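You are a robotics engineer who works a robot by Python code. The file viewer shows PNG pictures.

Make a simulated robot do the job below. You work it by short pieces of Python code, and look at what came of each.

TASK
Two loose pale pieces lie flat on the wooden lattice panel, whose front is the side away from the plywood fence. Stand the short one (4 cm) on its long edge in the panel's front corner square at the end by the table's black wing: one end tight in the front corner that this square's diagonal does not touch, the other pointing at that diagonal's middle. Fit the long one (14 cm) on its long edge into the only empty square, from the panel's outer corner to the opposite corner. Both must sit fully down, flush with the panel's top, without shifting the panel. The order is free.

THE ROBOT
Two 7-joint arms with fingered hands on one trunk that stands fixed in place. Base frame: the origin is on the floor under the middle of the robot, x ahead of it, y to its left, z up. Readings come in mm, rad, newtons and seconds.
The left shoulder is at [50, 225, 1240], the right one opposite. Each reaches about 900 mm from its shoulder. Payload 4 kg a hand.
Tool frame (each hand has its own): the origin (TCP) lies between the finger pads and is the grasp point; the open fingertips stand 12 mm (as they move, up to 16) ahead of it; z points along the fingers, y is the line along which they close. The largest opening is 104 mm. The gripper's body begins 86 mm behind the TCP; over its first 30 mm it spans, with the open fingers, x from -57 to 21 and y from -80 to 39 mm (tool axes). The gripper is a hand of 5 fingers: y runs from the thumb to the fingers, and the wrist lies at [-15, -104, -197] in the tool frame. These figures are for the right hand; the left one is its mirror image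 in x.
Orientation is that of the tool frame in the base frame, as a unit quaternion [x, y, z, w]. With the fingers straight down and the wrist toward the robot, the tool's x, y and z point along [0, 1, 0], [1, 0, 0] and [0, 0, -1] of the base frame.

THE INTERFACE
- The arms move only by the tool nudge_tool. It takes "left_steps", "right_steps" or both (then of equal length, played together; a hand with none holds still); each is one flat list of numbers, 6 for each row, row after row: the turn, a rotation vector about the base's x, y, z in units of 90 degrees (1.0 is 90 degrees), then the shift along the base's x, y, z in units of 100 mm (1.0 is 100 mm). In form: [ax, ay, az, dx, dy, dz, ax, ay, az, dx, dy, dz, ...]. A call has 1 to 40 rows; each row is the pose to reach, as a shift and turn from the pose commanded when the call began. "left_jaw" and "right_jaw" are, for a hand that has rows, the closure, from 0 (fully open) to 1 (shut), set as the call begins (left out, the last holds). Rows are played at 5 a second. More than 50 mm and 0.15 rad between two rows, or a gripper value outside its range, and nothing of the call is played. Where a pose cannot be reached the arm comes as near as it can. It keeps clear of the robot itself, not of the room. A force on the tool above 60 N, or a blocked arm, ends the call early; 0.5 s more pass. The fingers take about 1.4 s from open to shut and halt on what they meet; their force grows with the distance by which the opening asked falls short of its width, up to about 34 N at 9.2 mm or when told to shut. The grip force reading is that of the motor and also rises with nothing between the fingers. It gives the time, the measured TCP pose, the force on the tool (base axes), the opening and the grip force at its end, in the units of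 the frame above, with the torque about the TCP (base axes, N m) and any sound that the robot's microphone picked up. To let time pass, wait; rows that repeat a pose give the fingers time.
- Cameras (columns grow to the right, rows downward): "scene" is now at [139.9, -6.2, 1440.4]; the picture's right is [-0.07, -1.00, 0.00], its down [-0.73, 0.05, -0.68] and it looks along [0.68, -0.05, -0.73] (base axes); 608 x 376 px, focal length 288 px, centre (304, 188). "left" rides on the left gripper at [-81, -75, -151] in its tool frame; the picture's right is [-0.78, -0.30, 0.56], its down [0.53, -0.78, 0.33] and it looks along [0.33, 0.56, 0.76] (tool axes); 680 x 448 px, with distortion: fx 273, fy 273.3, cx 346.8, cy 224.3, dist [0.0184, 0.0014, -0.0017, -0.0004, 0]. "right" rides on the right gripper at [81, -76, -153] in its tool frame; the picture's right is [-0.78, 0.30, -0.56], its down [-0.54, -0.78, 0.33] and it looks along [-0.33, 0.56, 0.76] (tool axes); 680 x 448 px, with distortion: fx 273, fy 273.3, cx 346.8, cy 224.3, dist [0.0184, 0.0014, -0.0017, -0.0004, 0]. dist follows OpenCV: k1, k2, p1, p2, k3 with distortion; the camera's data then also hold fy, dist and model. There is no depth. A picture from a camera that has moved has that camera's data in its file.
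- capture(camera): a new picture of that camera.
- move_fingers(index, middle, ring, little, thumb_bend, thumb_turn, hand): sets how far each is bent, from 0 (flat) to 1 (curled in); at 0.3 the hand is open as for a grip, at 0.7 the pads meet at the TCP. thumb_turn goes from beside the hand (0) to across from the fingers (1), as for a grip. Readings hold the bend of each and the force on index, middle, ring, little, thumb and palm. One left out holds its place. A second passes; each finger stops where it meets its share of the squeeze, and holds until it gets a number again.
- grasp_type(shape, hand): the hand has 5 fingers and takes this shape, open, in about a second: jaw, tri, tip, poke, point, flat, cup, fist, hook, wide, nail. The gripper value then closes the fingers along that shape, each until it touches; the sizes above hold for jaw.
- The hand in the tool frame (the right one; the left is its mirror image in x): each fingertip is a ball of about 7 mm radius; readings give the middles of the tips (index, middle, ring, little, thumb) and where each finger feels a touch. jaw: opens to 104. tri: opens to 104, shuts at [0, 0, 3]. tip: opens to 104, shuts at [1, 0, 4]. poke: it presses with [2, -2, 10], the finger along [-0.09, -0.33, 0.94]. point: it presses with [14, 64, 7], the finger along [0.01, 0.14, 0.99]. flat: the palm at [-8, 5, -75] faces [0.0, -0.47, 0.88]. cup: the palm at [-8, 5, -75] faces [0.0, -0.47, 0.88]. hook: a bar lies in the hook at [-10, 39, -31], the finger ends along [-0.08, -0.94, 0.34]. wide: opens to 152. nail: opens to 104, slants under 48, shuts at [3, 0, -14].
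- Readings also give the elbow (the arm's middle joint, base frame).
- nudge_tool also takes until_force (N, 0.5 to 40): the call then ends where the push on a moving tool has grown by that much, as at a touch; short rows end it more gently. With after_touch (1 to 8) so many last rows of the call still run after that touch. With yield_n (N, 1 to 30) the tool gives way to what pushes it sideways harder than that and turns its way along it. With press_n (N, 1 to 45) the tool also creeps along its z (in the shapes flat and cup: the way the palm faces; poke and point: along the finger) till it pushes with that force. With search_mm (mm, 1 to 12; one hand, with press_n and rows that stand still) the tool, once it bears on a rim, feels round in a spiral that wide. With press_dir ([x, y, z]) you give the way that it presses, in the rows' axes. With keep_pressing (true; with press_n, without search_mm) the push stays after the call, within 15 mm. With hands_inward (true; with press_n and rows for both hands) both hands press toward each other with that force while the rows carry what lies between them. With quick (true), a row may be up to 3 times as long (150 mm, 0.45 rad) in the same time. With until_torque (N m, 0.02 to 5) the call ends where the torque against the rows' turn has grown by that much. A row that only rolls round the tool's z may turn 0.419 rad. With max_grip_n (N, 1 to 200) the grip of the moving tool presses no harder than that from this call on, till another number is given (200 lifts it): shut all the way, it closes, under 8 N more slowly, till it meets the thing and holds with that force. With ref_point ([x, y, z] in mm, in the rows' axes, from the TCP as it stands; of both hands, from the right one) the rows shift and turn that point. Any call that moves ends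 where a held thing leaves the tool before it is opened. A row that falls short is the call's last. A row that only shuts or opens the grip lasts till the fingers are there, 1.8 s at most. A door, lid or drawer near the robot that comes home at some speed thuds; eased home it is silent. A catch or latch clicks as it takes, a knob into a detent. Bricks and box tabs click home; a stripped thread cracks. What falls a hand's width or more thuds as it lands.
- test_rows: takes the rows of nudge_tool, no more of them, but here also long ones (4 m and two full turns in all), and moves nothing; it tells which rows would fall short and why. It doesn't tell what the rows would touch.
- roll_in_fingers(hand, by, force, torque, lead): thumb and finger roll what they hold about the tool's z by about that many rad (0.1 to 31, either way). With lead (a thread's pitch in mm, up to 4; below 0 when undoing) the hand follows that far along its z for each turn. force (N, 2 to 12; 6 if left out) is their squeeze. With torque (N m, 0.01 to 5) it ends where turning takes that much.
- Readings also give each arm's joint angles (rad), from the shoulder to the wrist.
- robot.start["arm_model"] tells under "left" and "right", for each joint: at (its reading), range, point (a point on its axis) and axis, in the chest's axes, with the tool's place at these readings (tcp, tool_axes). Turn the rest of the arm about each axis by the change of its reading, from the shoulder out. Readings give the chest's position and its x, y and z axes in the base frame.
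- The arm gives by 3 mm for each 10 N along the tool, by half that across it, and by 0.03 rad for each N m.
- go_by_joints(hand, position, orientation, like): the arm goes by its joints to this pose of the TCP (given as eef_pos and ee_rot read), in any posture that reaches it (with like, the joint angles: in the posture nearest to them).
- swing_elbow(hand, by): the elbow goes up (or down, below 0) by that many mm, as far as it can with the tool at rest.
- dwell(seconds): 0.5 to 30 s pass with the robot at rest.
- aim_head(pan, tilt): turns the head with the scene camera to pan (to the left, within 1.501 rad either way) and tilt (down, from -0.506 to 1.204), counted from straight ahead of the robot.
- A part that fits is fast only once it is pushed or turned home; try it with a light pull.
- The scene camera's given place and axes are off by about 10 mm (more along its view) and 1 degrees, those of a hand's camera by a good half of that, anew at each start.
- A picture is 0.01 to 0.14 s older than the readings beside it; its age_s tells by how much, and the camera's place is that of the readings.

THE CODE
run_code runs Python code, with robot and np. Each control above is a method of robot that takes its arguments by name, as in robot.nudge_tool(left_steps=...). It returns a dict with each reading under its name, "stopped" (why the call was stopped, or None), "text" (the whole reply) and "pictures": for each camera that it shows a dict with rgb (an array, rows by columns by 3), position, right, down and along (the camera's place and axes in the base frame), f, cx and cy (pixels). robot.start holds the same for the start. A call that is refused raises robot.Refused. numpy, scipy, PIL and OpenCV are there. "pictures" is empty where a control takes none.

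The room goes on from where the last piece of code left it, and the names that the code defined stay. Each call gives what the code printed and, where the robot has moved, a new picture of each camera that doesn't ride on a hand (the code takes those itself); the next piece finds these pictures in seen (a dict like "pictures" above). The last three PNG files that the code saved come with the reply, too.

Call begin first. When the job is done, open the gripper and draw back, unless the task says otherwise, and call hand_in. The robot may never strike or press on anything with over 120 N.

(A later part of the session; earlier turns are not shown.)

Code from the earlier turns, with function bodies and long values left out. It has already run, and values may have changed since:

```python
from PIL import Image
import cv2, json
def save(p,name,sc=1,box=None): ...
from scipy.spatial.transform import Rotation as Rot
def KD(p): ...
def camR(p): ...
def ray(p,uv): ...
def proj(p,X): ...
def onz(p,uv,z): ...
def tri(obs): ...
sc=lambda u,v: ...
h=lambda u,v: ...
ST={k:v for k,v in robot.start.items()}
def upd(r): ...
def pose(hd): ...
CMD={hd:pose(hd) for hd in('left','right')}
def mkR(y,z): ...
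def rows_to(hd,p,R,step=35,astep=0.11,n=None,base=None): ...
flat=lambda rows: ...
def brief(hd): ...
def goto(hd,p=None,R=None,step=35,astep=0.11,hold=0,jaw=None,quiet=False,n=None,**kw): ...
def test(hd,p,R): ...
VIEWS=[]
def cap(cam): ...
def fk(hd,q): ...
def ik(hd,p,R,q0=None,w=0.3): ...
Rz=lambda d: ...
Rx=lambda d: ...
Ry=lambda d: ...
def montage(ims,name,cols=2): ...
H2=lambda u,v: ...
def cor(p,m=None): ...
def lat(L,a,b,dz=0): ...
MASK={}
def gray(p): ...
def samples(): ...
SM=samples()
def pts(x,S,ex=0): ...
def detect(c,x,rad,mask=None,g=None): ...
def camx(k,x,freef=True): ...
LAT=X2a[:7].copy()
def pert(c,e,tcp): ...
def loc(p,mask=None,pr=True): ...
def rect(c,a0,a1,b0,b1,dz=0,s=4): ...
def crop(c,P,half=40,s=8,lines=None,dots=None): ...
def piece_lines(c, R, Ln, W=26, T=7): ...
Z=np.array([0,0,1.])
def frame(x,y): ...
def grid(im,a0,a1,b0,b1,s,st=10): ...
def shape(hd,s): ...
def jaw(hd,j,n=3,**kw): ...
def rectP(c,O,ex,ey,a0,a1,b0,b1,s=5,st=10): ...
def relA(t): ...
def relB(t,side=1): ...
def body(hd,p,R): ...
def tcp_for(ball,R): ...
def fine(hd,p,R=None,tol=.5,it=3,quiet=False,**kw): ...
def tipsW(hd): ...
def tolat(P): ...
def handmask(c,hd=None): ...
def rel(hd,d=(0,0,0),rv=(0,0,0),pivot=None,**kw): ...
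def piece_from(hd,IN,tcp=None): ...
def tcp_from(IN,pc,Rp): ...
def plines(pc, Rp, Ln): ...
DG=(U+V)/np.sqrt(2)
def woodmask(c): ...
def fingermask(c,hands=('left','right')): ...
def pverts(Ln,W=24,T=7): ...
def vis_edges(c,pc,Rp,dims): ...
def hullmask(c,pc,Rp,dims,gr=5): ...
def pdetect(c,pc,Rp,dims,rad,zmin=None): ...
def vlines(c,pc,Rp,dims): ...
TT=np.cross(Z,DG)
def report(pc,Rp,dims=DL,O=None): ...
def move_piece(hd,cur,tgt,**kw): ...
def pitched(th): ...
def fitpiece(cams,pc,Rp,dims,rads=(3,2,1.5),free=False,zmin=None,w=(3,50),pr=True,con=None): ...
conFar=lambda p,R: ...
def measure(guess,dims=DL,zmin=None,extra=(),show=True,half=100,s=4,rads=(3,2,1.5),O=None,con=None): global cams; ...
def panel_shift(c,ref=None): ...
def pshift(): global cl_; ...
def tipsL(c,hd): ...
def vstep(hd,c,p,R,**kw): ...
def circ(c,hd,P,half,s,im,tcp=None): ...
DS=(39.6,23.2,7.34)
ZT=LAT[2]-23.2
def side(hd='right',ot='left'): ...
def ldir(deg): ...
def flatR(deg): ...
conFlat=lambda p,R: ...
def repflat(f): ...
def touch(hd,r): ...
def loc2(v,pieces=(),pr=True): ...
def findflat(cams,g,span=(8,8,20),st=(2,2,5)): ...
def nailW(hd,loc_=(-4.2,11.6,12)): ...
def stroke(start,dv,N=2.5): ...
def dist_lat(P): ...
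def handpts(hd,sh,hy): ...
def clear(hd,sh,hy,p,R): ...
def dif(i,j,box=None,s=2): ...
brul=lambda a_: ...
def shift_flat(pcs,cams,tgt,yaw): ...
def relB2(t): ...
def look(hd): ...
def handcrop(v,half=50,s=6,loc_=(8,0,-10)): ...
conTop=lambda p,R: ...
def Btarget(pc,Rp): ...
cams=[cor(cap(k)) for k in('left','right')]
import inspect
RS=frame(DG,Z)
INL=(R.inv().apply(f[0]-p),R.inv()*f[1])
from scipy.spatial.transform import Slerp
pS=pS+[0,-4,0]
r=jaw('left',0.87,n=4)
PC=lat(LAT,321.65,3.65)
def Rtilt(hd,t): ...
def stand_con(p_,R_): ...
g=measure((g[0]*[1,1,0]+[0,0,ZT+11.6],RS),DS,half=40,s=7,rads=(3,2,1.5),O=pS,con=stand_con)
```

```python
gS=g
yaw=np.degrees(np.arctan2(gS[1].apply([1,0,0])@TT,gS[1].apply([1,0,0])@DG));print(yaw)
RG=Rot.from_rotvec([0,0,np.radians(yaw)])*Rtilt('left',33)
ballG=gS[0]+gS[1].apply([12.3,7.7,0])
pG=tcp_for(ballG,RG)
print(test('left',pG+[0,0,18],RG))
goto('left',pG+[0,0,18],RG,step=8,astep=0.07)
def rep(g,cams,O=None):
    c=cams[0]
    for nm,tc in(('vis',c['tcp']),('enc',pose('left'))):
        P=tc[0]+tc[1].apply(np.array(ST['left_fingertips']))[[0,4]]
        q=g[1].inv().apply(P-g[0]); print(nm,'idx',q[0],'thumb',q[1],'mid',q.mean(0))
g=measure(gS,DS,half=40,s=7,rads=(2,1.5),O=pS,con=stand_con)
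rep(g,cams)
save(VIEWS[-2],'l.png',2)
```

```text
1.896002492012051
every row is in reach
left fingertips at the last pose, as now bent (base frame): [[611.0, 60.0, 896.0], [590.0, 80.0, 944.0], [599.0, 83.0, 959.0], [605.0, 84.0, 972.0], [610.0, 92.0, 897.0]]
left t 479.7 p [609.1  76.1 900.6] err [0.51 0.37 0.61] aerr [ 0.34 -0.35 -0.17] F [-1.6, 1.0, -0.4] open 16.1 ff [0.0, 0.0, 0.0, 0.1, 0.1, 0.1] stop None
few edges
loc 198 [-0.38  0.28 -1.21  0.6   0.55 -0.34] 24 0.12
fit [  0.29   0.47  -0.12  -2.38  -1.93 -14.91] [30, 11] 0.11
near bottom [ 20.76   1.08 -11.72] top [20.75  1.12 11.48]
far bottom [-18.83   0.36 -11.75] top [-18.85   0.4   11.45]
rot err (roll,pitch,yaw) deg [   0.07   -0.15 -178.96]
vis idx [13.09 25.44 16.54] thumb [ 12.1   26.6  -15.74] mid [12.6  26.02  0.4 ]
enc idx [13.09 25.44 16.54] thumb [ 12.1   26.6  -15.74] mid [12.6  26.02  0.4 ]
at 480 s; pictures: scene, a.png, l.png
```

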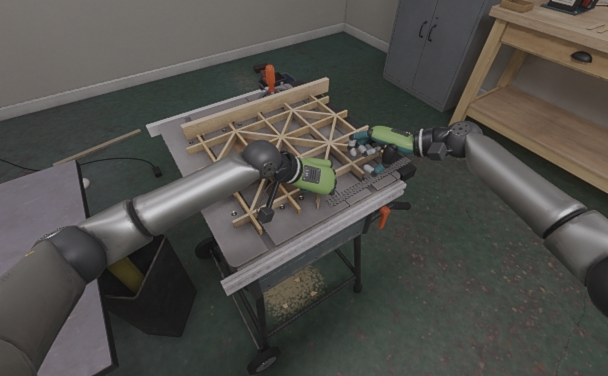

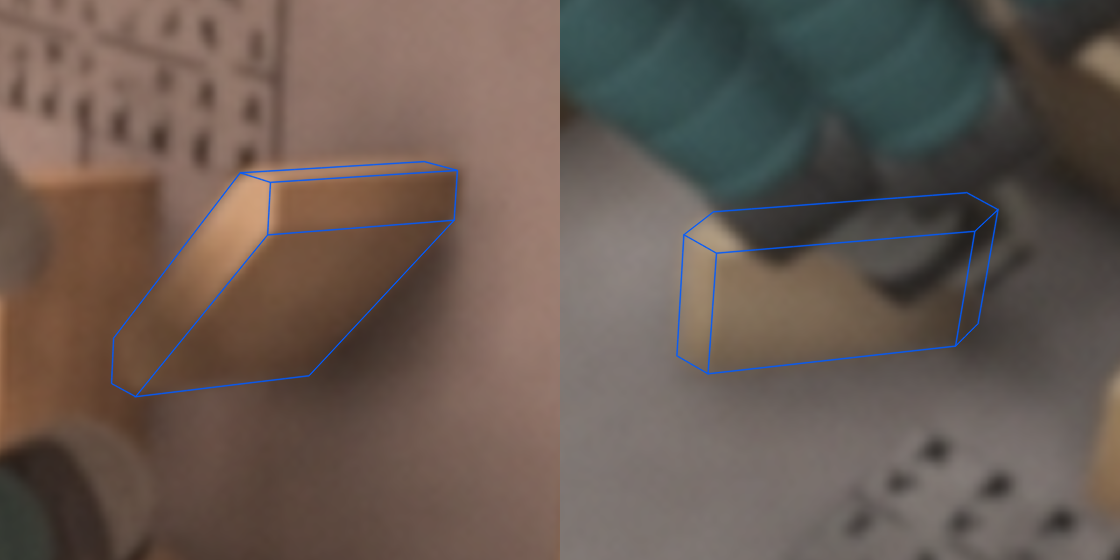

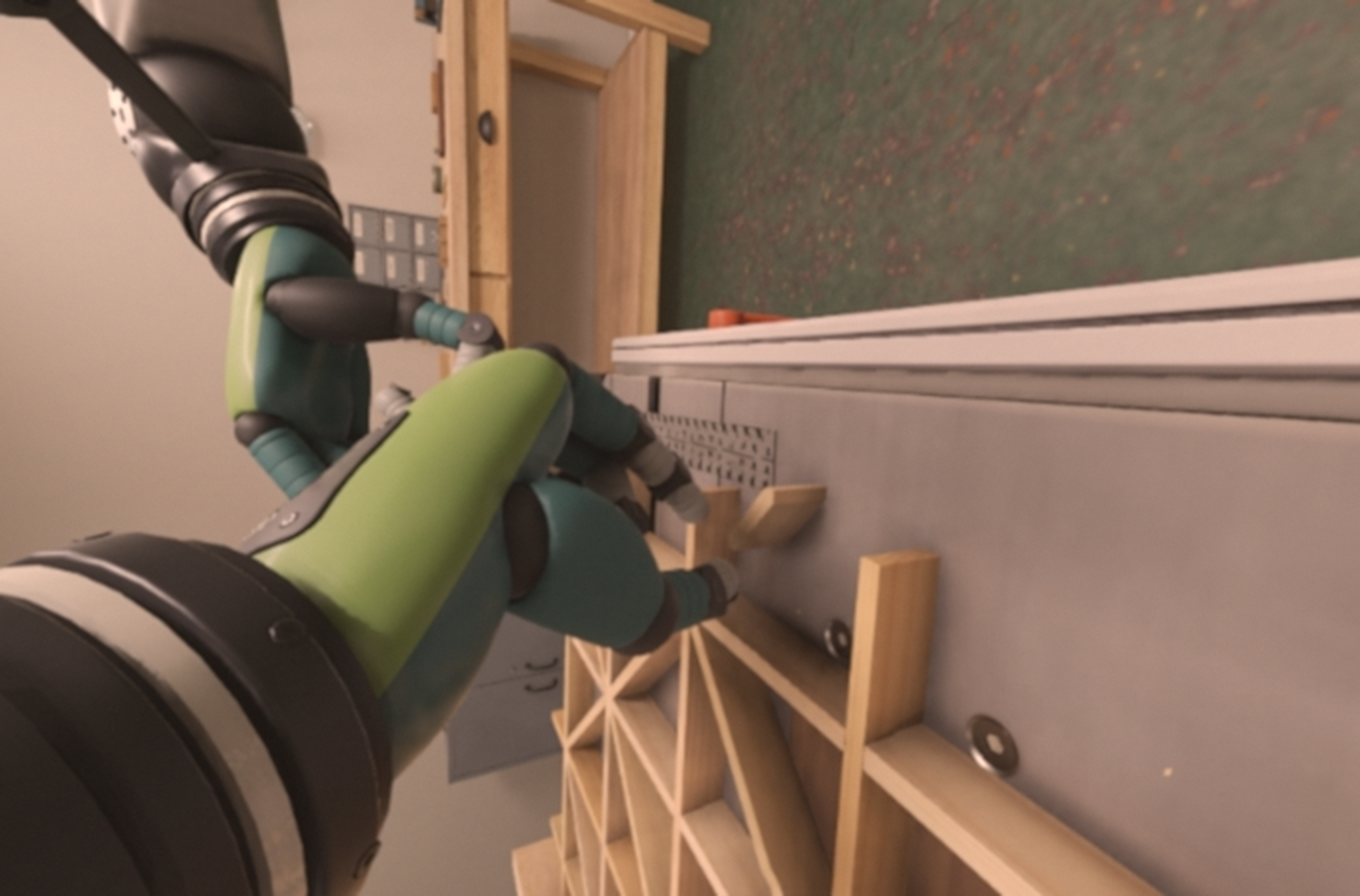

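```python
gS=g
rel('left',[-0.3,0.3,-18.2],n=6)
g=measure(gS,DS,half=40,s=7,rads=(2,1.5),O=pS,con=stand_con)
rep(g,cams)
ims=[]
for c in cams:
    im=crop(c,g[0],40,7,lines=vlines(c,*g,DS)); ims.append(circ(c,'left',g[0],40,7,im,tcp=pose('left')))
montage(ims,'a.png')
```

```text
left t 481.3 p [608.5  77.1 880.7] err [ 0.21  1.07 -1.09] aerr [ 0.19  0.01 -0.09] F [0.9, 0.6, 0.4] open 16.1 ff [0.0, 0.1, 0.0, 0.1, 0.1, 0.0] stop None
few edges
loc 200 [-0.3   0.33 -1.15  0.42  0.43 -0.1 ] 23 0.09
fit [ 0.11 -0.6   0.14  1.85  0.96 -5.92] [11, 3] 0.01
near bottom [ 20.87   0.39 -11.6 ] top [20.87  0.38 11.6 ]
far bottom [-18.73  -0.1  -11.59] top [-18.72  -0.1   11.61]
rot err (roll,pitch,yaw) deg [  -0.01    0.01 -179.3 ]
vis idx [12.46  5.46 14.82] thumb [ 11.24   6.49 -17.46] mid [11.85  5.98 -1.32]
enc idx [12.46  5.46 14.82] thumb [ 11.24   6.49 -17.46] mid [11.85  5.98 -1.32]
at 481 s; pictures: scene, a.png
```

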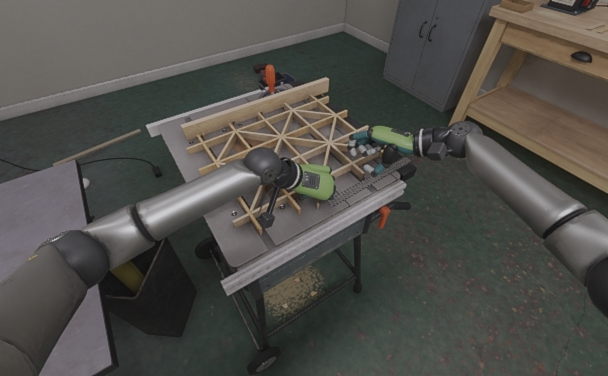

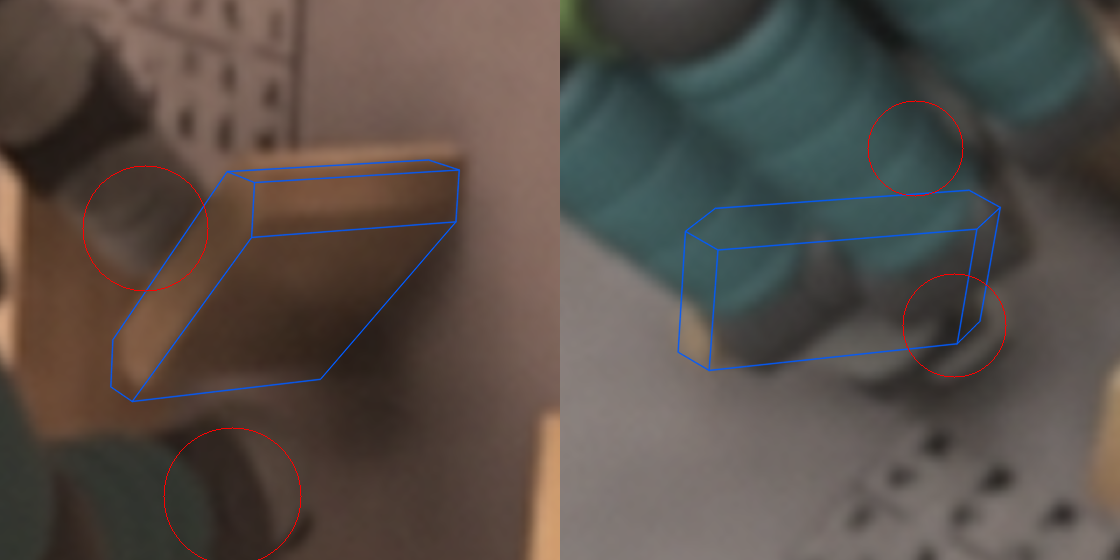

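```python
cl=cams[0]
def con2(p_,R_):
    w=R_.apply([0,1,0]); x=R_.apply([1,0,0]); return np.array([w[0]*30,w[1]*30,(x@gS[1].apply([0,0,1]))*15])
ims=[]
for dy in(0,-1.5,-2.5):
    f=fitpiece([cl],gS[0]+[0,dy,0],gS[1],DS,rads=(2,1.5,1.2),con=con2,w=(1.5,30))
    q=f[1].inv().apply(tipsW('left')[[0,4]]-f[0]);print(f[0]-gS[0],q.mean(0))
    ims.append(crop(cl,gS[0],40,7,lines=vlines(cl,*f)))
im=crop(cl,gS[0],40,7); im=np.clip((im/255.)**0.8*400-40,0,255).astype(np.uint8)
montage(ims+[im],'a.png')
```

```text
fit [ 0.09 -0.49  0.3   1.64  1.18  0.99] [11] 0.01
[ 0.09 -0.49  0.3 ] [11.88  5.82 -1.13]
fit [-0.35 -0.69 -1.51  1.62  0.98  0.98] [24] 0.01
[-0.35 -2.19 -1.51] [12.34  7.63 -2.82]
fit [-0.19  0.22 -1.62  1.67  0.94  1.14] [24] 0.02
[-0.19 -2.28 -1.62] [12.18  7.74 -2.91]
at 481 s; pictures: a.png
```

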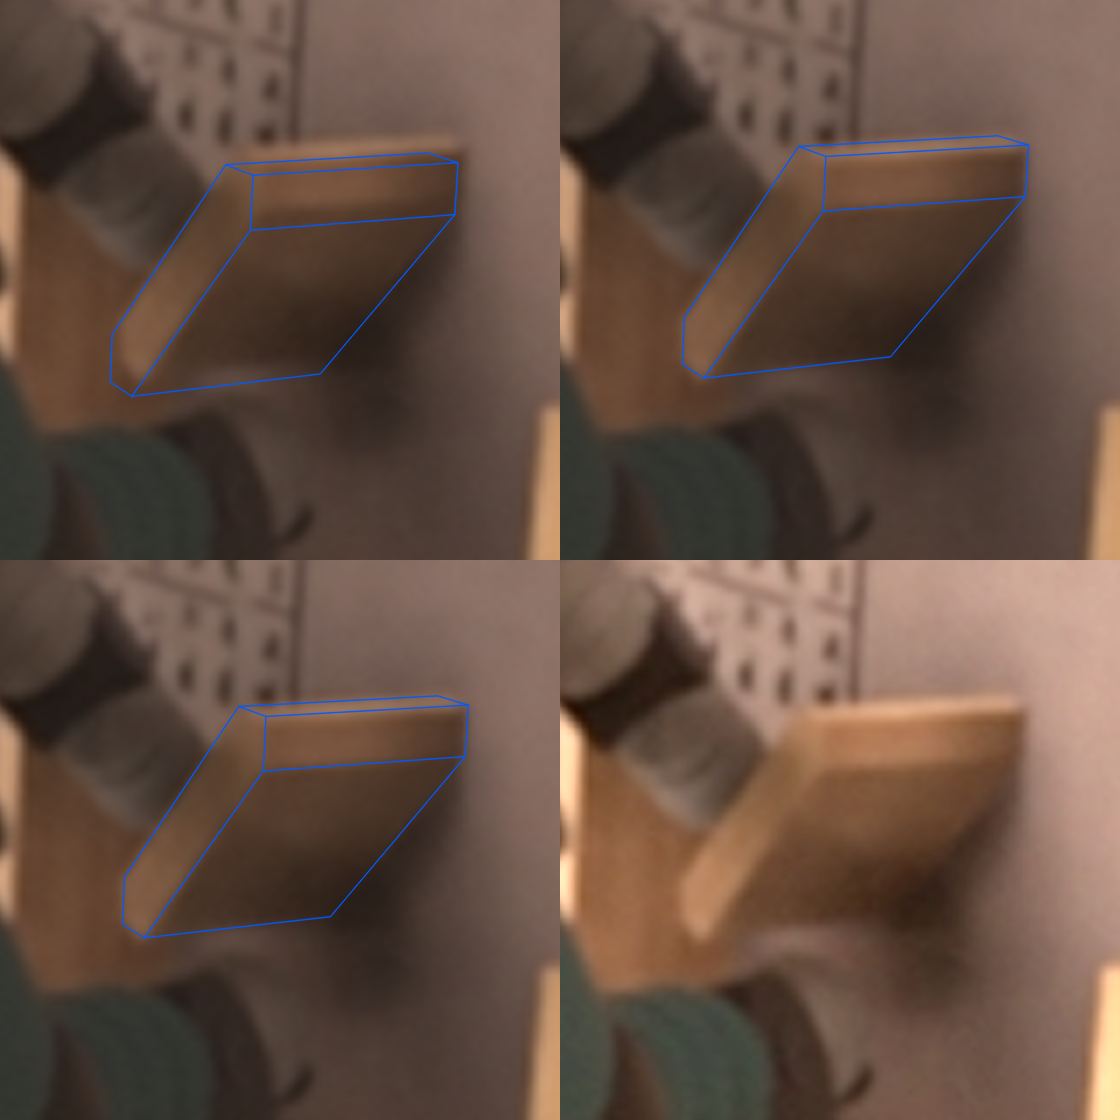

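```python
THR=[4.0]
src=inspect.getsource(detect).replace('<4.0','<THR[0]')
exec(src)
THR[0]=2.2
print([ (v['id'],v['cam']) for v in VIEWS[-6:]])
vA=VIEWS[197];vB=VIEWS[199]
ims=[]
for v in(vA,vB):
    c=loc2(v,[(gS[0],gS[1],DS)])
    print(c['tcp'][0], v['poses']['left'][0], np.degrees((c['tcp'][1]*RG.inv()).as_rotvec()))
    q=gS[1].inv().apply(c['tcp'][0]+c['tcp'][1].apply(v['tips']['left'][[0,4]])-gS[0]);print(q.mean(0))
    ims.append(crop(c,gS[0],40,7,lines=vlines(c,*gS,DS)))
    im=cv2.resize(c['rgb'],None,fx=3,fy=3,interpolation=cv2.INTER_CUBIC)
    P=pts(LAT,SM);fr=((P-c['position'])@c['along'])>60
    for u,v_ in proj(c,P[fr]): 
        if 0<u<680 and 0<v_<448: cv2.circle(im,(int(u*3+1),int(v_*3+1)),1,(0,90,255),-1)
    ims.append(im[784:1344,840:1400])
montage(ims,'a.png')
```

```text
[(195, 'left'), (196, 'right'), (197, 'left'), (198, 'right'), (199, 'left'), (200, 'right')]
loc 197 [-0.03 -0.34  0.95 -0.08 -0.97  0.88] 24 0.11
[609.07  75.76 901.55] [609.1  76.1 900.6] [ 0.33 -0.41 -0.12]
[12.57 26.97  0.74]
loc 199 [ 0.36  1.13  1.25 -0.1   1.42  0.3 ] 21 0.17
[608.86  78.23 881.95] [608.5  77.1 880.7] [ 0.19  0.09 -0.07]
[12.34  7.36 -1.75]
at 481 s; pictures: a.png
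```

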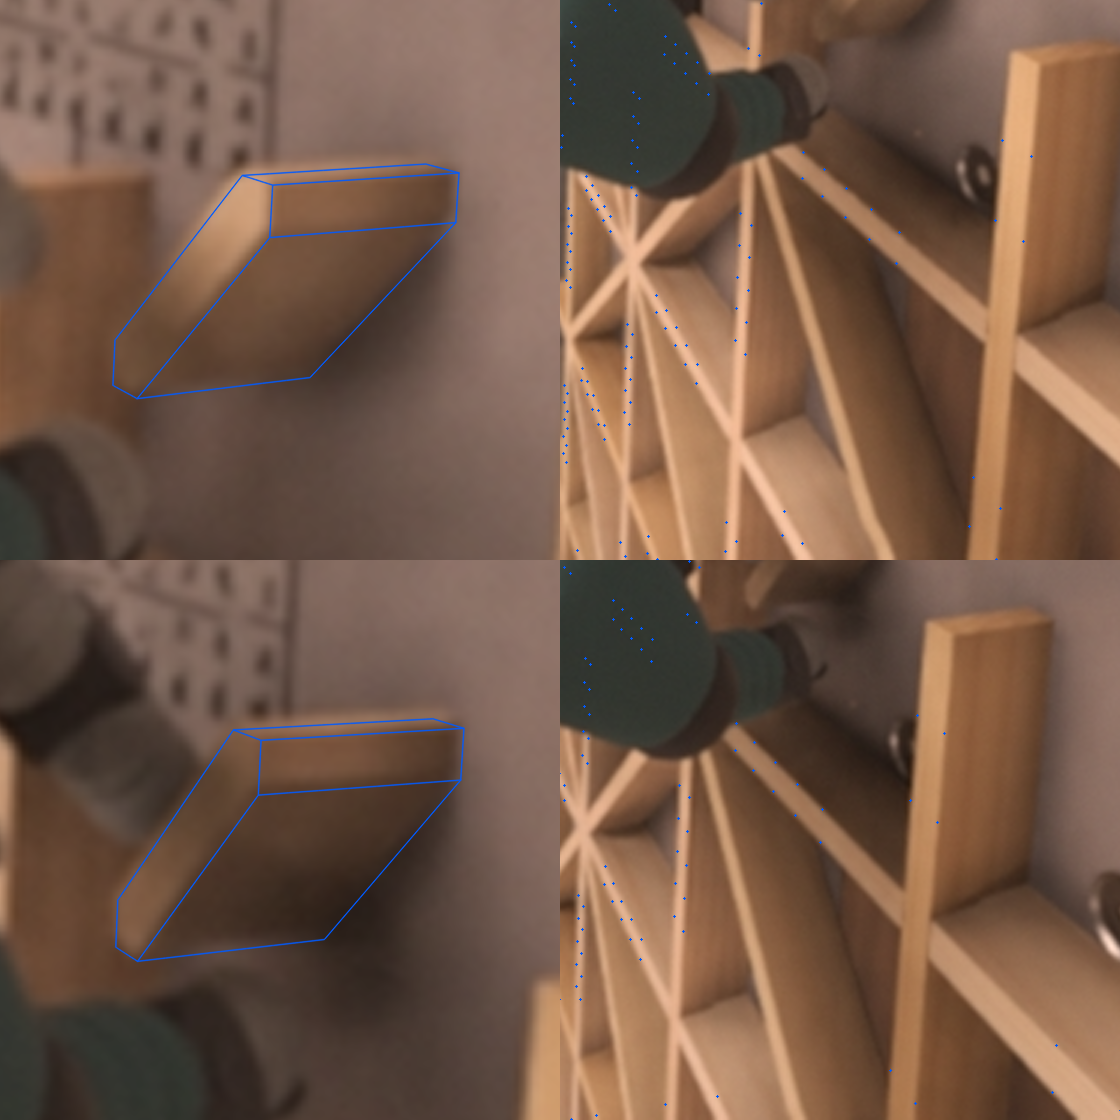

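```python
rel('left',[0,-2.2,0.2],n=2,hold=1)
def relL(g,show=True,dy=(0,)):
    global cl,fL
    cl=loc2(cap('left'),[(g[0],g[1],DS)])
    def con2(p_,R_):
        w=R_.apply([0,1,0]); return np.array([w[0]*30,w[1]*30,(p_[2]-g[0][2])*.3,((p_-g[0])@DG)*.1])
    P=cl['tcp'][0]+cl['tcp'][1].apply(cl['tips']['left'][[0,4]])
    print('loc-based',g[1].inv().apply(P-g[0]).mean(0))
    fL=fitpiece([cl],g[0],g[1],DS,rads=(2.5,1.5,1.2),con=con2,w=(1.5,30))
    q=fL[1].inv().apply(P-fL[0]);print('fit-based',q.mean(0),q[0],q[1])
    if show: montage([crop(cl,g[0],40,7,lines=vlines(cl,*fL)),crop(cl,g[0],40,7)],'a.png')
relL(gS)
```

```text
left t 482.0 p [608.7  75.3 882. ] err [0.41 1.47 0.01] aerr [ 0.19  0.01 -0.09] F [-0.2, -0.5, -0.2] open 16.1 ff [0.0, 0.0, 0.1, 0.0, 0.0, 0.0] stop None
loc 201 [-0.3   0.39 -0.68 -0.42  0.28  0.12] 22 0.18
loc-based [11.86  6.72  0.78]
fit [ 0.06 -0.69  0.02  1.7   1.33  0.28] [26] 0.01
fit-based [11.79  6.72  0.08] [12.31  6.21 16.22] [ 11.28   7.23 -16.07]
at 482 s; pictures: scene, a.png
```

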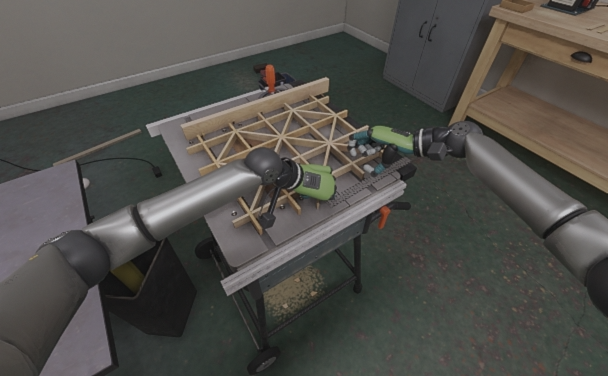

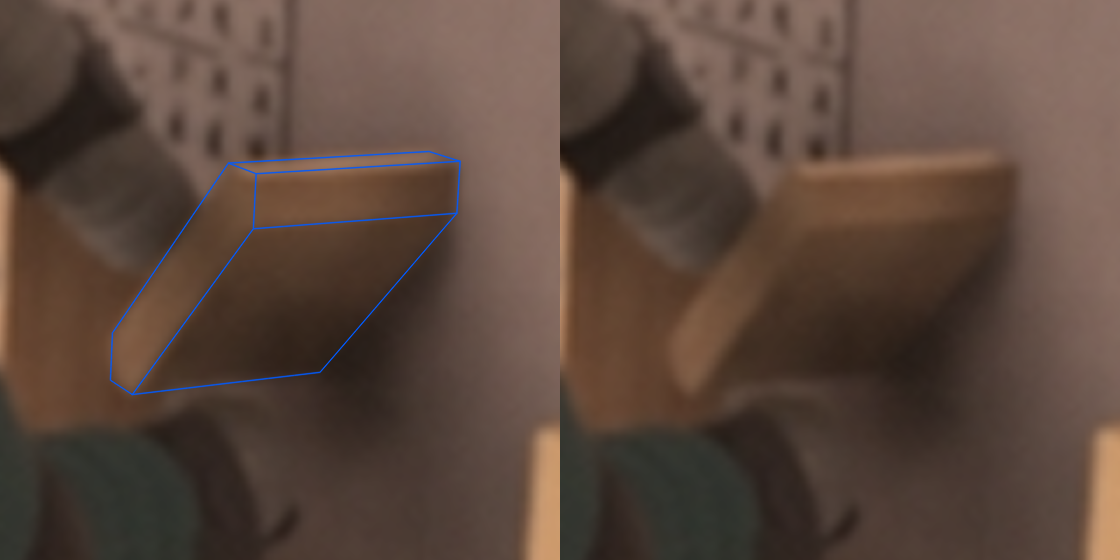

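```python
rel('left',[0.5,0,0.7],n=1,hold=1,quiet=True)
r=jaw('left',1.0,n=6,max_grip_n=5)
brief('left');print(r.get('left_touch'),np.array(ST['left_fingertips'])[[0,4]],r.get('left_mean force'))
relL(fL)
```

```text
left t 484.5 p [607.4  75.8 882.6] err [-1.39  1.97 -0.09] aerr [ 0.19  0.01 -0.09] F [0.1, -0.4, -0.7] open 3.5 ff [4.5, 0.0, 0.0, 0.0, 4.4, 0.0] stop None
[[-0.6, 4.4, 3.8], None, None, None, [0.2, -3.7, 3.8]] [[-0.3  8.3  3.8]
 [ 0.1 -9.2  2.7]] [-0.28, 0.03, 0.04]
loc 202 [ 0.12 -0.16 -0.19  0.1   0.7   0.26] 22 0.14
loc-based [10.6   8.45 -0.78]
fit [-0.34 -0.65 -0.06  0.82 -1.1  -0.42] [15] 0.02
fit-based [10.96  8.5  -1.44] [11.21  7.9   7.31] [ 10.71   9.09 -10.18]
at 485 s; pictures: scene, a.png
```

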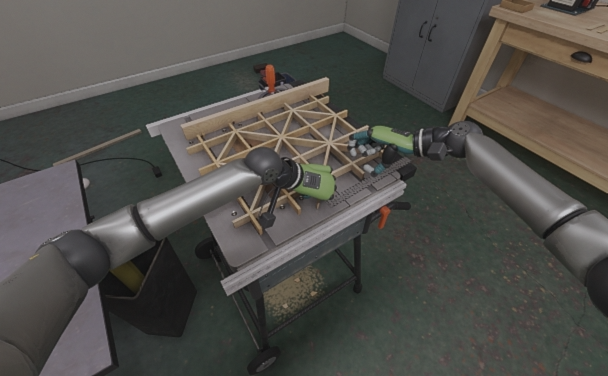

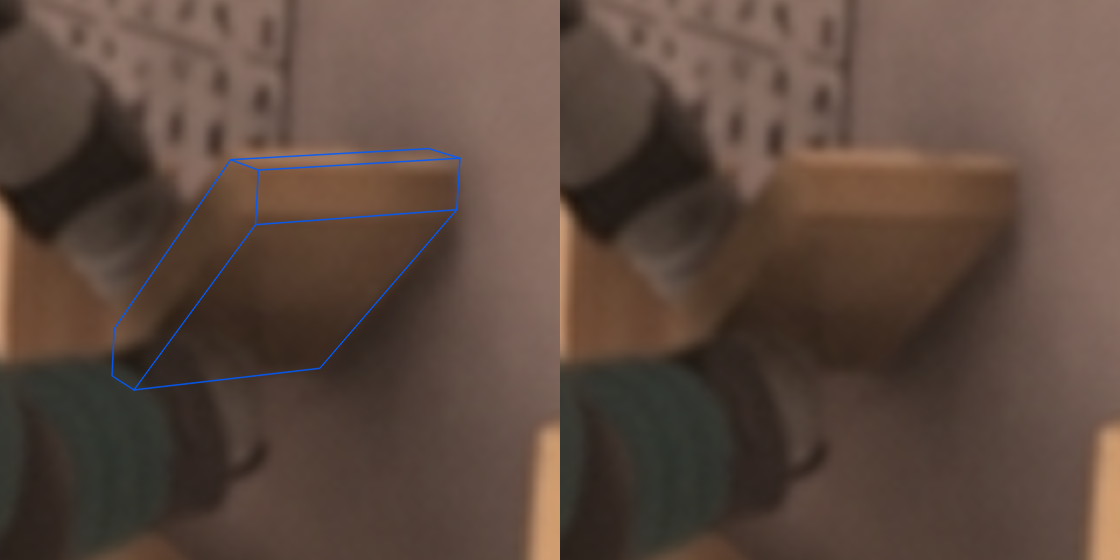

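```python
def handsph(hd,p,R,q=None):
    sg=1 if hd=='right' else -1
    S=[]
    def capz(a,b,r,n=5):
        for t in np.linspace(0,1,n): S.append(np.r_[np.array(a)*(1-t)+np.array(b)*t,r])
    hy=12 if hd=='left' else 22
    capz((0,hy,3),(0,hy+10,-10),8,2);capz((0,hy+10,-10),(0,hy+18,-33),9,3);capz((0,hy+18,-33),(3,15,-82),11)
    capz((0,-hy,3),(0,-hy-9,-17),9,3);capz((0,-hy-9,-17),(0,-hy-17,-51),11,4);capz((0,-hy-17,-51),(0,-45,-105),20)
    for x in(-14,-30,-46): capz((x,5,-33),(x,33,-33),10,3);capz((x,33,-33),(x,15,-85),11)
    for x in(0,-20,-38): capz((x,5,-90),(x*.6,-60,-145),22)
    capz((-15,-60,-145),(-15,-104,-197),36,4)
    capz((81,-76,-153),(91,-93,-176),24,2);capz((85,-85,-165),(10,-75,-160),10)
    S=np.array(S);S[:,0]*=sg;S[:,:3]=p+R.apply(S[:,:3])
    if q is not None:
        pts_=fk(hd,q)[2]; w=p+R.apply([-15*sg,-104,-197])
        S=np.r_[S,[np.r_[w*(1-t)+pts_[3]*t,42] for t in np.linspace(0,1,8)]]
    return S
def sdist(A,B): return (np.linalg.norm(A[:,None,:3]-B[None,:,:3],axis=2)-A[:,None,3]-B[None,:,3]).min()
def segclear(S,a,b):
    d=b-a;t=np.clip((S[:,:3]-a)@d/(d@d),0,1);return (np.linalg.norm(S[:,:3]-a-t[:,None]*d,axis=1)-S[:,3]).min()
vr=[v for v in VIEWS if v['cam']=='right'][-1]; cr=cor(vr); p_,R_=vr['poses']['right']
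camT=R_.inv().apply(cr['position']-p_); camA=np.array([R_.inv().apply(cr[k]) for k in('right','down','along')])
def search_obs(T,pl,Rl,Cs,N=4000,seed=0,R0=None,top=6):
    rng=np.random.default_rng(seed);ql=ik('left',pl,Rl)[0]
    SL=np.r_[handsph('left',pl,Rl,ql),handsph('left',pl+[0,0,40],Rl)];out=[]
    R0=R0 or CMD['right'][1]
    for k in range(N):
        R=Rot.from_rotvec(rng.normal(size=3)*.45)*R0;C=Cs+rng.normal(size=3)*8
        d=camA@R.inv().apply(T-C)
        if d[2]<50:continue
        u,v=346.8+273*d[0]/d[2],224+273*d[1]/d[2]
        if not(110<u<560 and 80<v<370):continue
        if not MASK['right'][max(0,int(v)-45):int(v)+45,int(u)-45:int(u)+45].all():continue
        p=C-R.apply(camT);S=handsph('right',p,R)
        zc=(S[:,2]-S[:,3]).min()-883; dl=sdist(S,SL)
        w=p+R.apply([-15,-104,-197])
        if zc<18 or dl<22 or np.linalg.norm(w-[50,-225,1240])>660:continue
        out.append((np.degrees((R*R0.inv()).magnitude())/40-min(dl,40)/40-min(zc,35)/35,p,R,u,v,zc,dl,C))
    out.sort(key=lambda o:o[0]);res_=[]
    for o in out[:25]:
        q,e,m=ik('right',o[1],o[2])
        if e<.5 and m>.2:
            res_.append(o);print(round(o[0],2),o[1].round(),np.degrees((o[2]*R0.inv()).as_rotvec()).round(),round(o[3]),round(o[4]),'zc',round(o[5]),'dl',round(o[6]),'los',round(segclear(SL[:len(SL)//2+4],T,o[7]),1),'m',round(m,2),o[7].round())
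            if len(res_)>=top:break
    return res_
RC=Rtilt('left',33);pC=tcp_for(PC+31*DG+[0,0,-3.5],RC)
print('corner');oc=search_obs(PC,pC,RC,PC+175*np.array([-.35,-.74,.57]),N=20000)
```

```text
corner
at 485 s; pictures: none, as the robot has not moved
```

```python
Image.fromarray((MASK['right']*255).astype(np.uint8)).save('m.png')
def search_obs(T,pl,Rl,N=4000,seed=0,R0=None,top=8,dist=(140,230),az=(-110,-30),el=(28,45),dlmin=18,up=40):
    rng=np.random.default_rng(seed);ql=ik('left',pl,Rl)[0]
    SL0=handsph('left',pl,Rl,ql);SL=np.r_[SL0,handsph('left',pl+[0,0,up],Rl)];out=[];cnt=np.zeros(5)
    R0=R0 or CMD['right'][1]
    Rs=Rot.from_rotvec(rng.normal(size=(N,3))*.55)*R0;Ms=Rs.as_matrix()
    for k in range(N):
        M=Ms[k];D=rng.uniform(*dist);a_=np.radians(rng.uniform(*az));e_=np.radians(rng.uniform(*el))
        C=T+D*np.array([-np.cos(a_)*np.cos(e_),np.sin(a_)*np.cos(e_),np.sin(e_)])
        d=camA@M.T@(T-C)
        if d[2]<50:continue
        u,v=346.8+273*d[0]/d[2],224+273*d[1]/d[2]
        if not(90<u<590 and 70<v<380):continue
        if not MASK['right'][int(v)-30:int(v)+30,int(u)-30:int(u)+30].all():continue
        cnt[0]+=1
        p=C-M@camT;w=p+M@[-15,-104,-197]
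        if np.linalg.norm(w-[50,-225,1240])>660:continue
        cnt[1]+=1;R=Rs[k];S=handsph('right',p,R)
        zc=(S[:,2]-S[:,3]).min()-883
        if zc<15:continue
        cnt[2]+=1;dl=sdist(S,SL)
        if dl<dlmin:continue
        cnt[3]+=1;los=segclear(SL0,T,C)
        if los<3:continue
        out.append((d[2]/50+np.degrees((R*R0.inv()).magnitude())/100-min(dl,35)/50-min(zc,30)/50-min(los,12)/20,p,R,u,v,zc,dl,C,los,D,np.degrees(a_),np.degrees(e_)))
    print(cnt,len(out));out.sort(key=lambda o:o[0]);res_=[]
    for o in out[:40]:
        q,e,m=ik('right',o[1],o[2])
        if e<.5 and m>.15:
            res_.append(o);print(round(o[0],2),o[1].round(),np.degrees((o[2]*R0.inv()).as_rotvec()).round(),round(o[3]),round(o[4]),'zc',round(o[5]),'dl',round(o[6]),'los',round(o[8],1),'m',round(m,2),np.round(o[9:]))
            if len(res_)>=top:break
    return res_
oc=search_obs(PC,pC,RC,N=40000)
```

```text
[10032.  1387.   461.   126.     0.] 126
1.03 [ 830. -119.  937.] [-31. -41. -31.] 98 72 zc 33 dl 45 los 17.2 m 0.68 [171. -49.  35.]
1.13 [ 822. -115.  940.] [-27. -46. -33.] 111 89 zc 34 dl 40 los 20.7 m 0.64 [170. -46.  30.]
1.2 [828. -84. 926.] [  4. -32. -44.] 91 265 zc 15 dl 41 los 20.6 m 0.51 [156. -45.  31.]
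1.25 [ 827. -100.  937.] [-13. -31. -33.] 93 193 zc 30 dl 45 los 14.9 m 0.73 [183. -52.  39.]
1.25 [ 810. -103.  926.] [-14. -33. -51.] 94 212 zc 17 dl 42 los 21.0 m 0.35 [155. -32.  36.]
1.31 [821. -80. 933.] [ -3. -23. -43.] 116 286 zc 25 dl 38 los 15.1 m 0.74 [174. -43.  43.]
1.32 [801. -96. 958.] [-10. -43. -43.] 93 230 zc 48 dl 35 los 21.0 m 0.64 [178. -34.  32.]
1.41 [807. -83. 951.] [  6. -38. -41.] 111 286 zc 39 dl 30 los 21.0 m 0.55 [178. -41.  29.]
at 485 s; pictures: m.png
```

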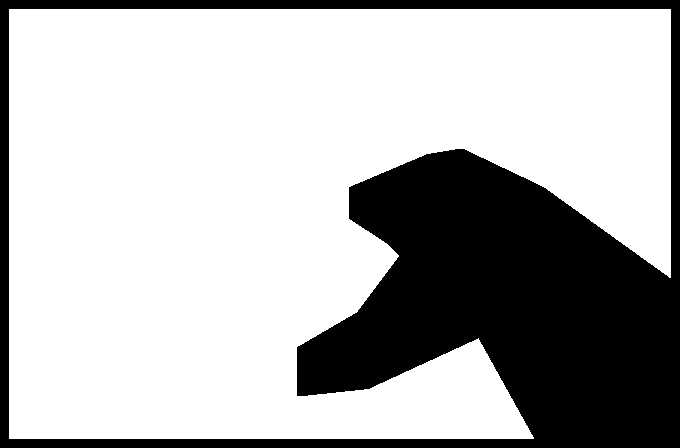

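```python
v0=cap('left')
CMD['left']=pose('left')
r=rel('left',[0,0,4],n=3)
v1=cap('left');print(r.get('left_touch'))
r=upd(robot.dwell(seconds=4));v2=cap('left');print(r.get('left_touch'),np.array(ST['left_fingertips'])[[0,4]],ST['left_finger forces'])
def enh(im): return np.clip((im/255.)**0.8*400-40,0,255).astype(np.uint8)
def fixcrop(v,u=385,w=270,half=40,s=7):
    M=np.array([[s,0,-(u-half)*s],[0,s,-(w-half)*s]],float)
    return enh(cv2.warpAffine(v['rgb'],M,(2*half*s,2*half*s),flags=cv2.INTER_CUBIC))
cl=loc2(v2,[(fL[0]+[0,0,4],fL[1],DS)])
g0=(fL[0]+[0,0.5,4],Rot.from_rotvec(np.radians(4)*DG)*fL[1])
f=fitpiece([cl],g0[0],g0[1],DS,rads=(2.5,1.5,1.2),w=(1.5,60))
report(f[0],f[1],DS,pS);rep(f,[cl])
montage([fixcrop(v) for v in(v0,v1,v2)]+[enh(crop(cl,f[0],40,7,lines=vlines(cl,*f)))],'a.png')
```

```text
left t 485.5 p [608.7  73.7 886.4] err [ 1.3 -2.1 -0.2] aerr [-0.  0.  0.] F [0.2, 0.3, -0.1] open 3.5 ff [4.6, 0.0, 0.0, 0.1, 4.5, 0.0] stop None
[[-0.9, 5.1, 3.7], None, None, None, [-0.5, -3.0, 3.6]]
[[-1.4, 4.5, 3.7], None, None, None, [-0.5, -3.1, 2.8]] [[-0.3  8.3  3.8]
 [ 0.1 -9.2  2.7]] [4.9, 0.1, 0.0, 0.0, 4.9, 0.1]
loc 205 [ 0.25 -0.04  0.37 -0.11  0.27  0.32] 19 0.15
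fit [-0.39 -1.41  0.51 25.73 47.09  1.56] [20] 0.15
near bottom [19.54 -0.01 -8.08] top [20.62 -2.23 14.98]
far bottom [-20.01  -0.81  -6.31] top [-18.93  -3.03  16.76]
rot err (roll,pitch,yaw) deg [  -4.1     8.62 -178.72]
vis idx [12.74  9.12  7.58] thumb [12.21  8.6  -9.94] mid [12.48  8.86 -1.18]
enc idx [12.51  8.73  7.58] thumb [11.99  8.21 -9.95] mid [12.25  8.47 -1.19]
at 490 s; pictures: scene, a.png
```

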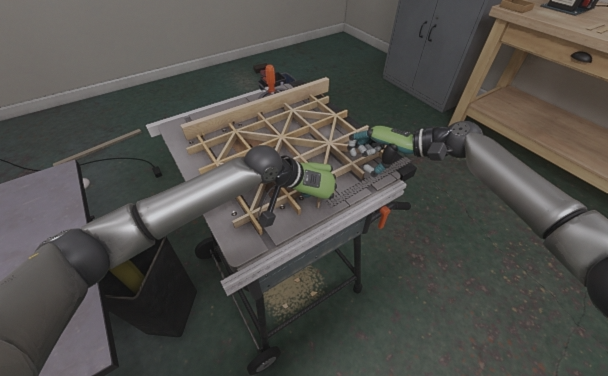

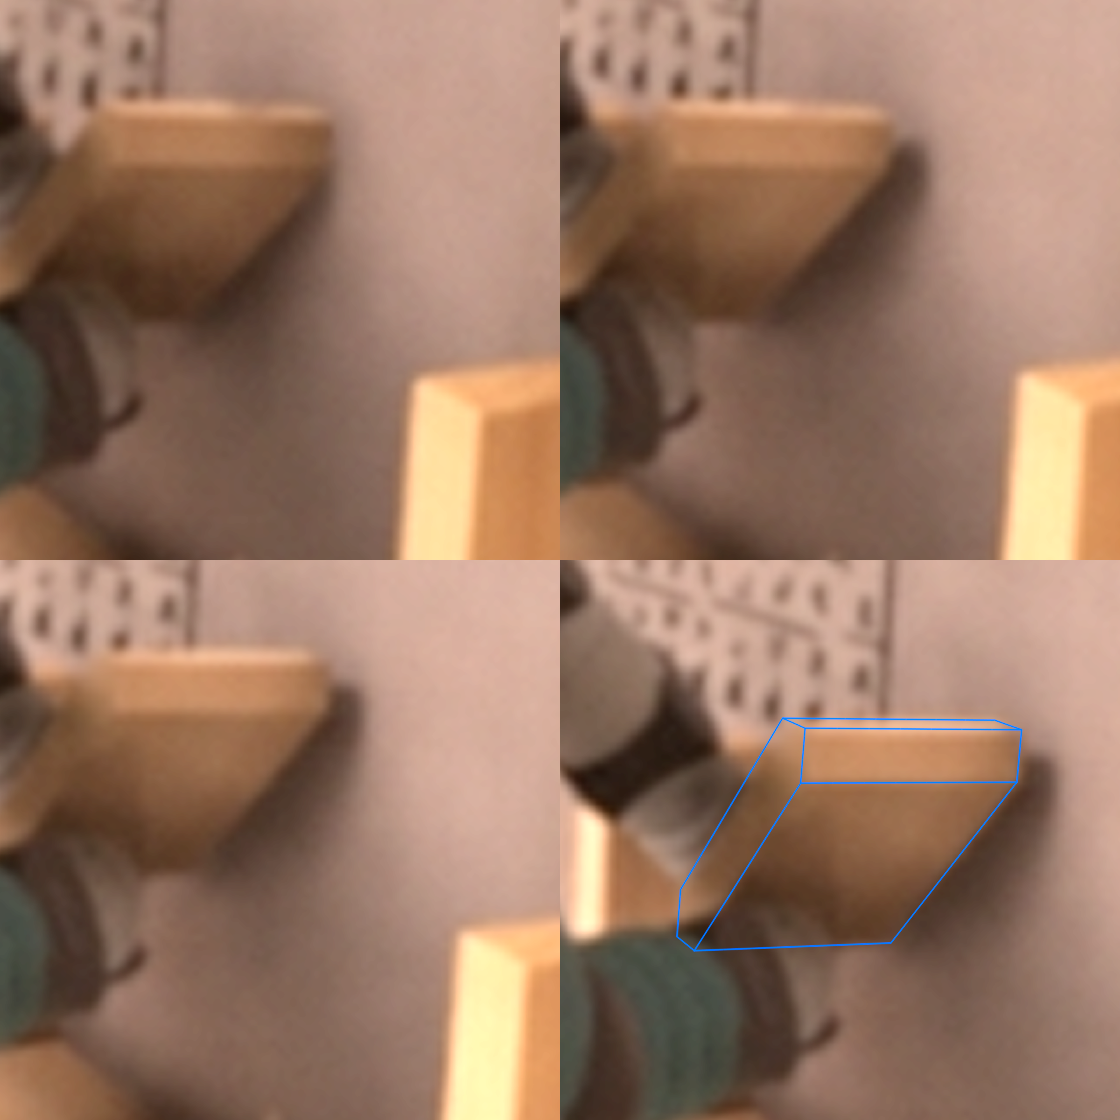

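```python
vs_=[v2]
for k in range(3):
    r=upd(robot.dwell(seconds=4));vs_.append(cap('left'));print(r.get('left_touch'),np.array(ST['left_fingertips'])[[0,4]].ravel(),ST['left_finger forces'])
montage([fixcrop(v,372,265) for v in vs_],'a.png')
```

```text
[[-1.2, 3.9, 3.5], None, None, None, [-0.1, -3.5, 2.8]] [-0.3  8.3  3.8  0.1 -9.2  2.7] [4.5, 0.0, 0.0, 0.1, 4.6, 0.0]
[[-1.1, 4.1, 3.9], None, None, None, [-1.0, -2.9, 2.8]] [-0.3  8.3  3.8 -0.8 -8.4  3.5] [4.7, 0.0, 0.0, 0.0, 4.7, 0.1]
[[-0.4, 3.9, 4.2], None, None, None, [0.1, -2.9, 2.7]] [-0.3  8.3  3.8 -0.4 -8.8  3.3] [4.5, 0.0, 0.0, 0.1, 4.5, 0.1]
at 502 s; pictures: scene, a.png
```

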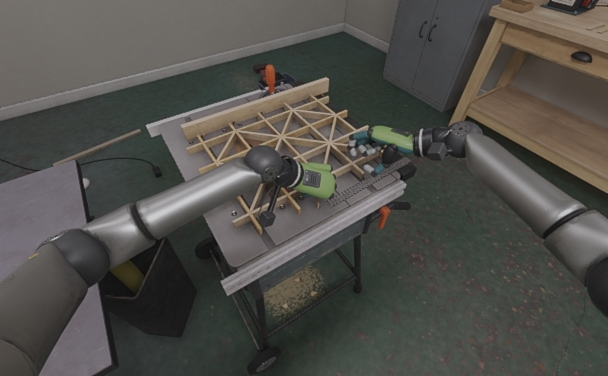

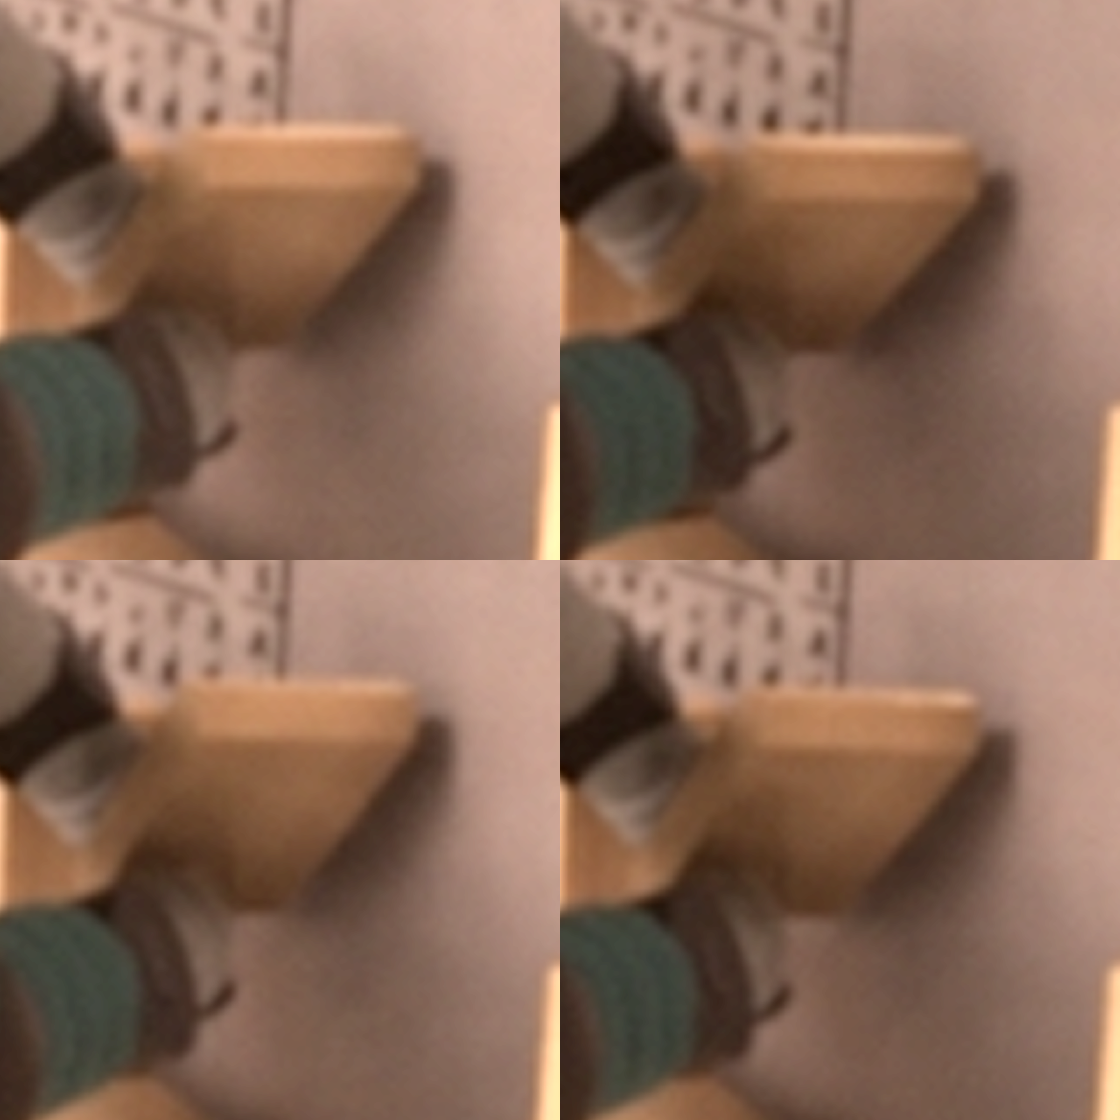

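```python
exec(inspect.getsource(search_obs).replace('90<u<590 and 70<v<380','135<u<590 and 120<v<330'))
oc=search_obs(PC,pC,RC,N=60000,dist=(150,230),el=(30,46),dlmin=20)
```

```text
[9507. 1353.  411.   80.    0.] 80
1.66 [820. -96. 936.] [-24. -41. -25.] 147 137 zc 31 dl 24 los 18.4 m 0.77 [179. -48.  34.]
1.72 [809. -90. 932.] [-23. -27. -35.] 144 197 zc 27 dl 25 los 15.6 m 0.68 [179. -39.  44.]
1.83 [817. -93. 928.] [-16. -21. -28.] 148 203 zc 24 dl 36 los 11.4 m 0.63 [197. -54.  44.]
1.86 [ 805. -102.  930.] [-18. -38. -31.] 157 159 zc 24 dl 31 los 20.9 m 0.8 [188. -45.  30.]
1.87 [ 817. -106.  949.] [-28. -30. -22.] 144 147 zc 47 dl 36 los 11.1 m 0.74 [208. -52.  45.]
1.9 [ 779. -106.  968.] [-31. -50. -35.] 144 142 zc 63 dl 33 los 21.0 m 0.56 [198. -31.  31.]
1.92 [808. -86. 948.] [  3. -32. -27.] 143 254 zc 38 dl 29 los 17.6 m 0.63 [206. -53.  32.]
1.93 [796. -97. 952.] [-13. -31. -33.] 142 218 zc 44 dl 33 los 18.2 m 0.79 [207. -42.  39.]
at 502 s; pictures: none, as the robot has not moved
```

```python
pO,RO=oc[2][1],oc[2][2]
print(test('right',pO+[0,-50,20],RO))
CMD['right']=pose('right')
p0,R0=CMD['right'];sl=Slerp([0,1],Rot.concatenate([R0,RO]))
SLn=handsph('left',*pose('left'))
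for t_ in np.linspace(0,1,5):
    S=handsph('right',p0+(pO+[0,-50,20]-p0)*t_,sl(t_));print(round((S[:,2]-S[:,3]).min()-883),round(sdist(S,SLn)))
goto('right',pO+[0,-50,20],RO,step=25,astep=.1)
vr=cap('right');save(vr,'r.png',2)
```

```text
every row is in reach
right fingertips at the last pose, as now bent (base frame): [[824.0, -132.0, 970.0], [801.0, -164.0, 989.0], [805.0, -180.0, 996.0], [809.0, -191.0, 1002.0], [793.0, -158.0, 951.0]]
63 33
58 80
53 134
48 188
44 196
right t 503.7 p [ 818.8 -144.3  946.5] err [ 2.28 -1.25 -1.69] aerr [-0.1   0.63 -0.23] F [0.0, 0.8, -0.2] open 29.0 ff [0.1, 0.0, 0.0, 0.0, 0.0, 0.1] stop None
at 504 s; pictures: scene, r.png
```

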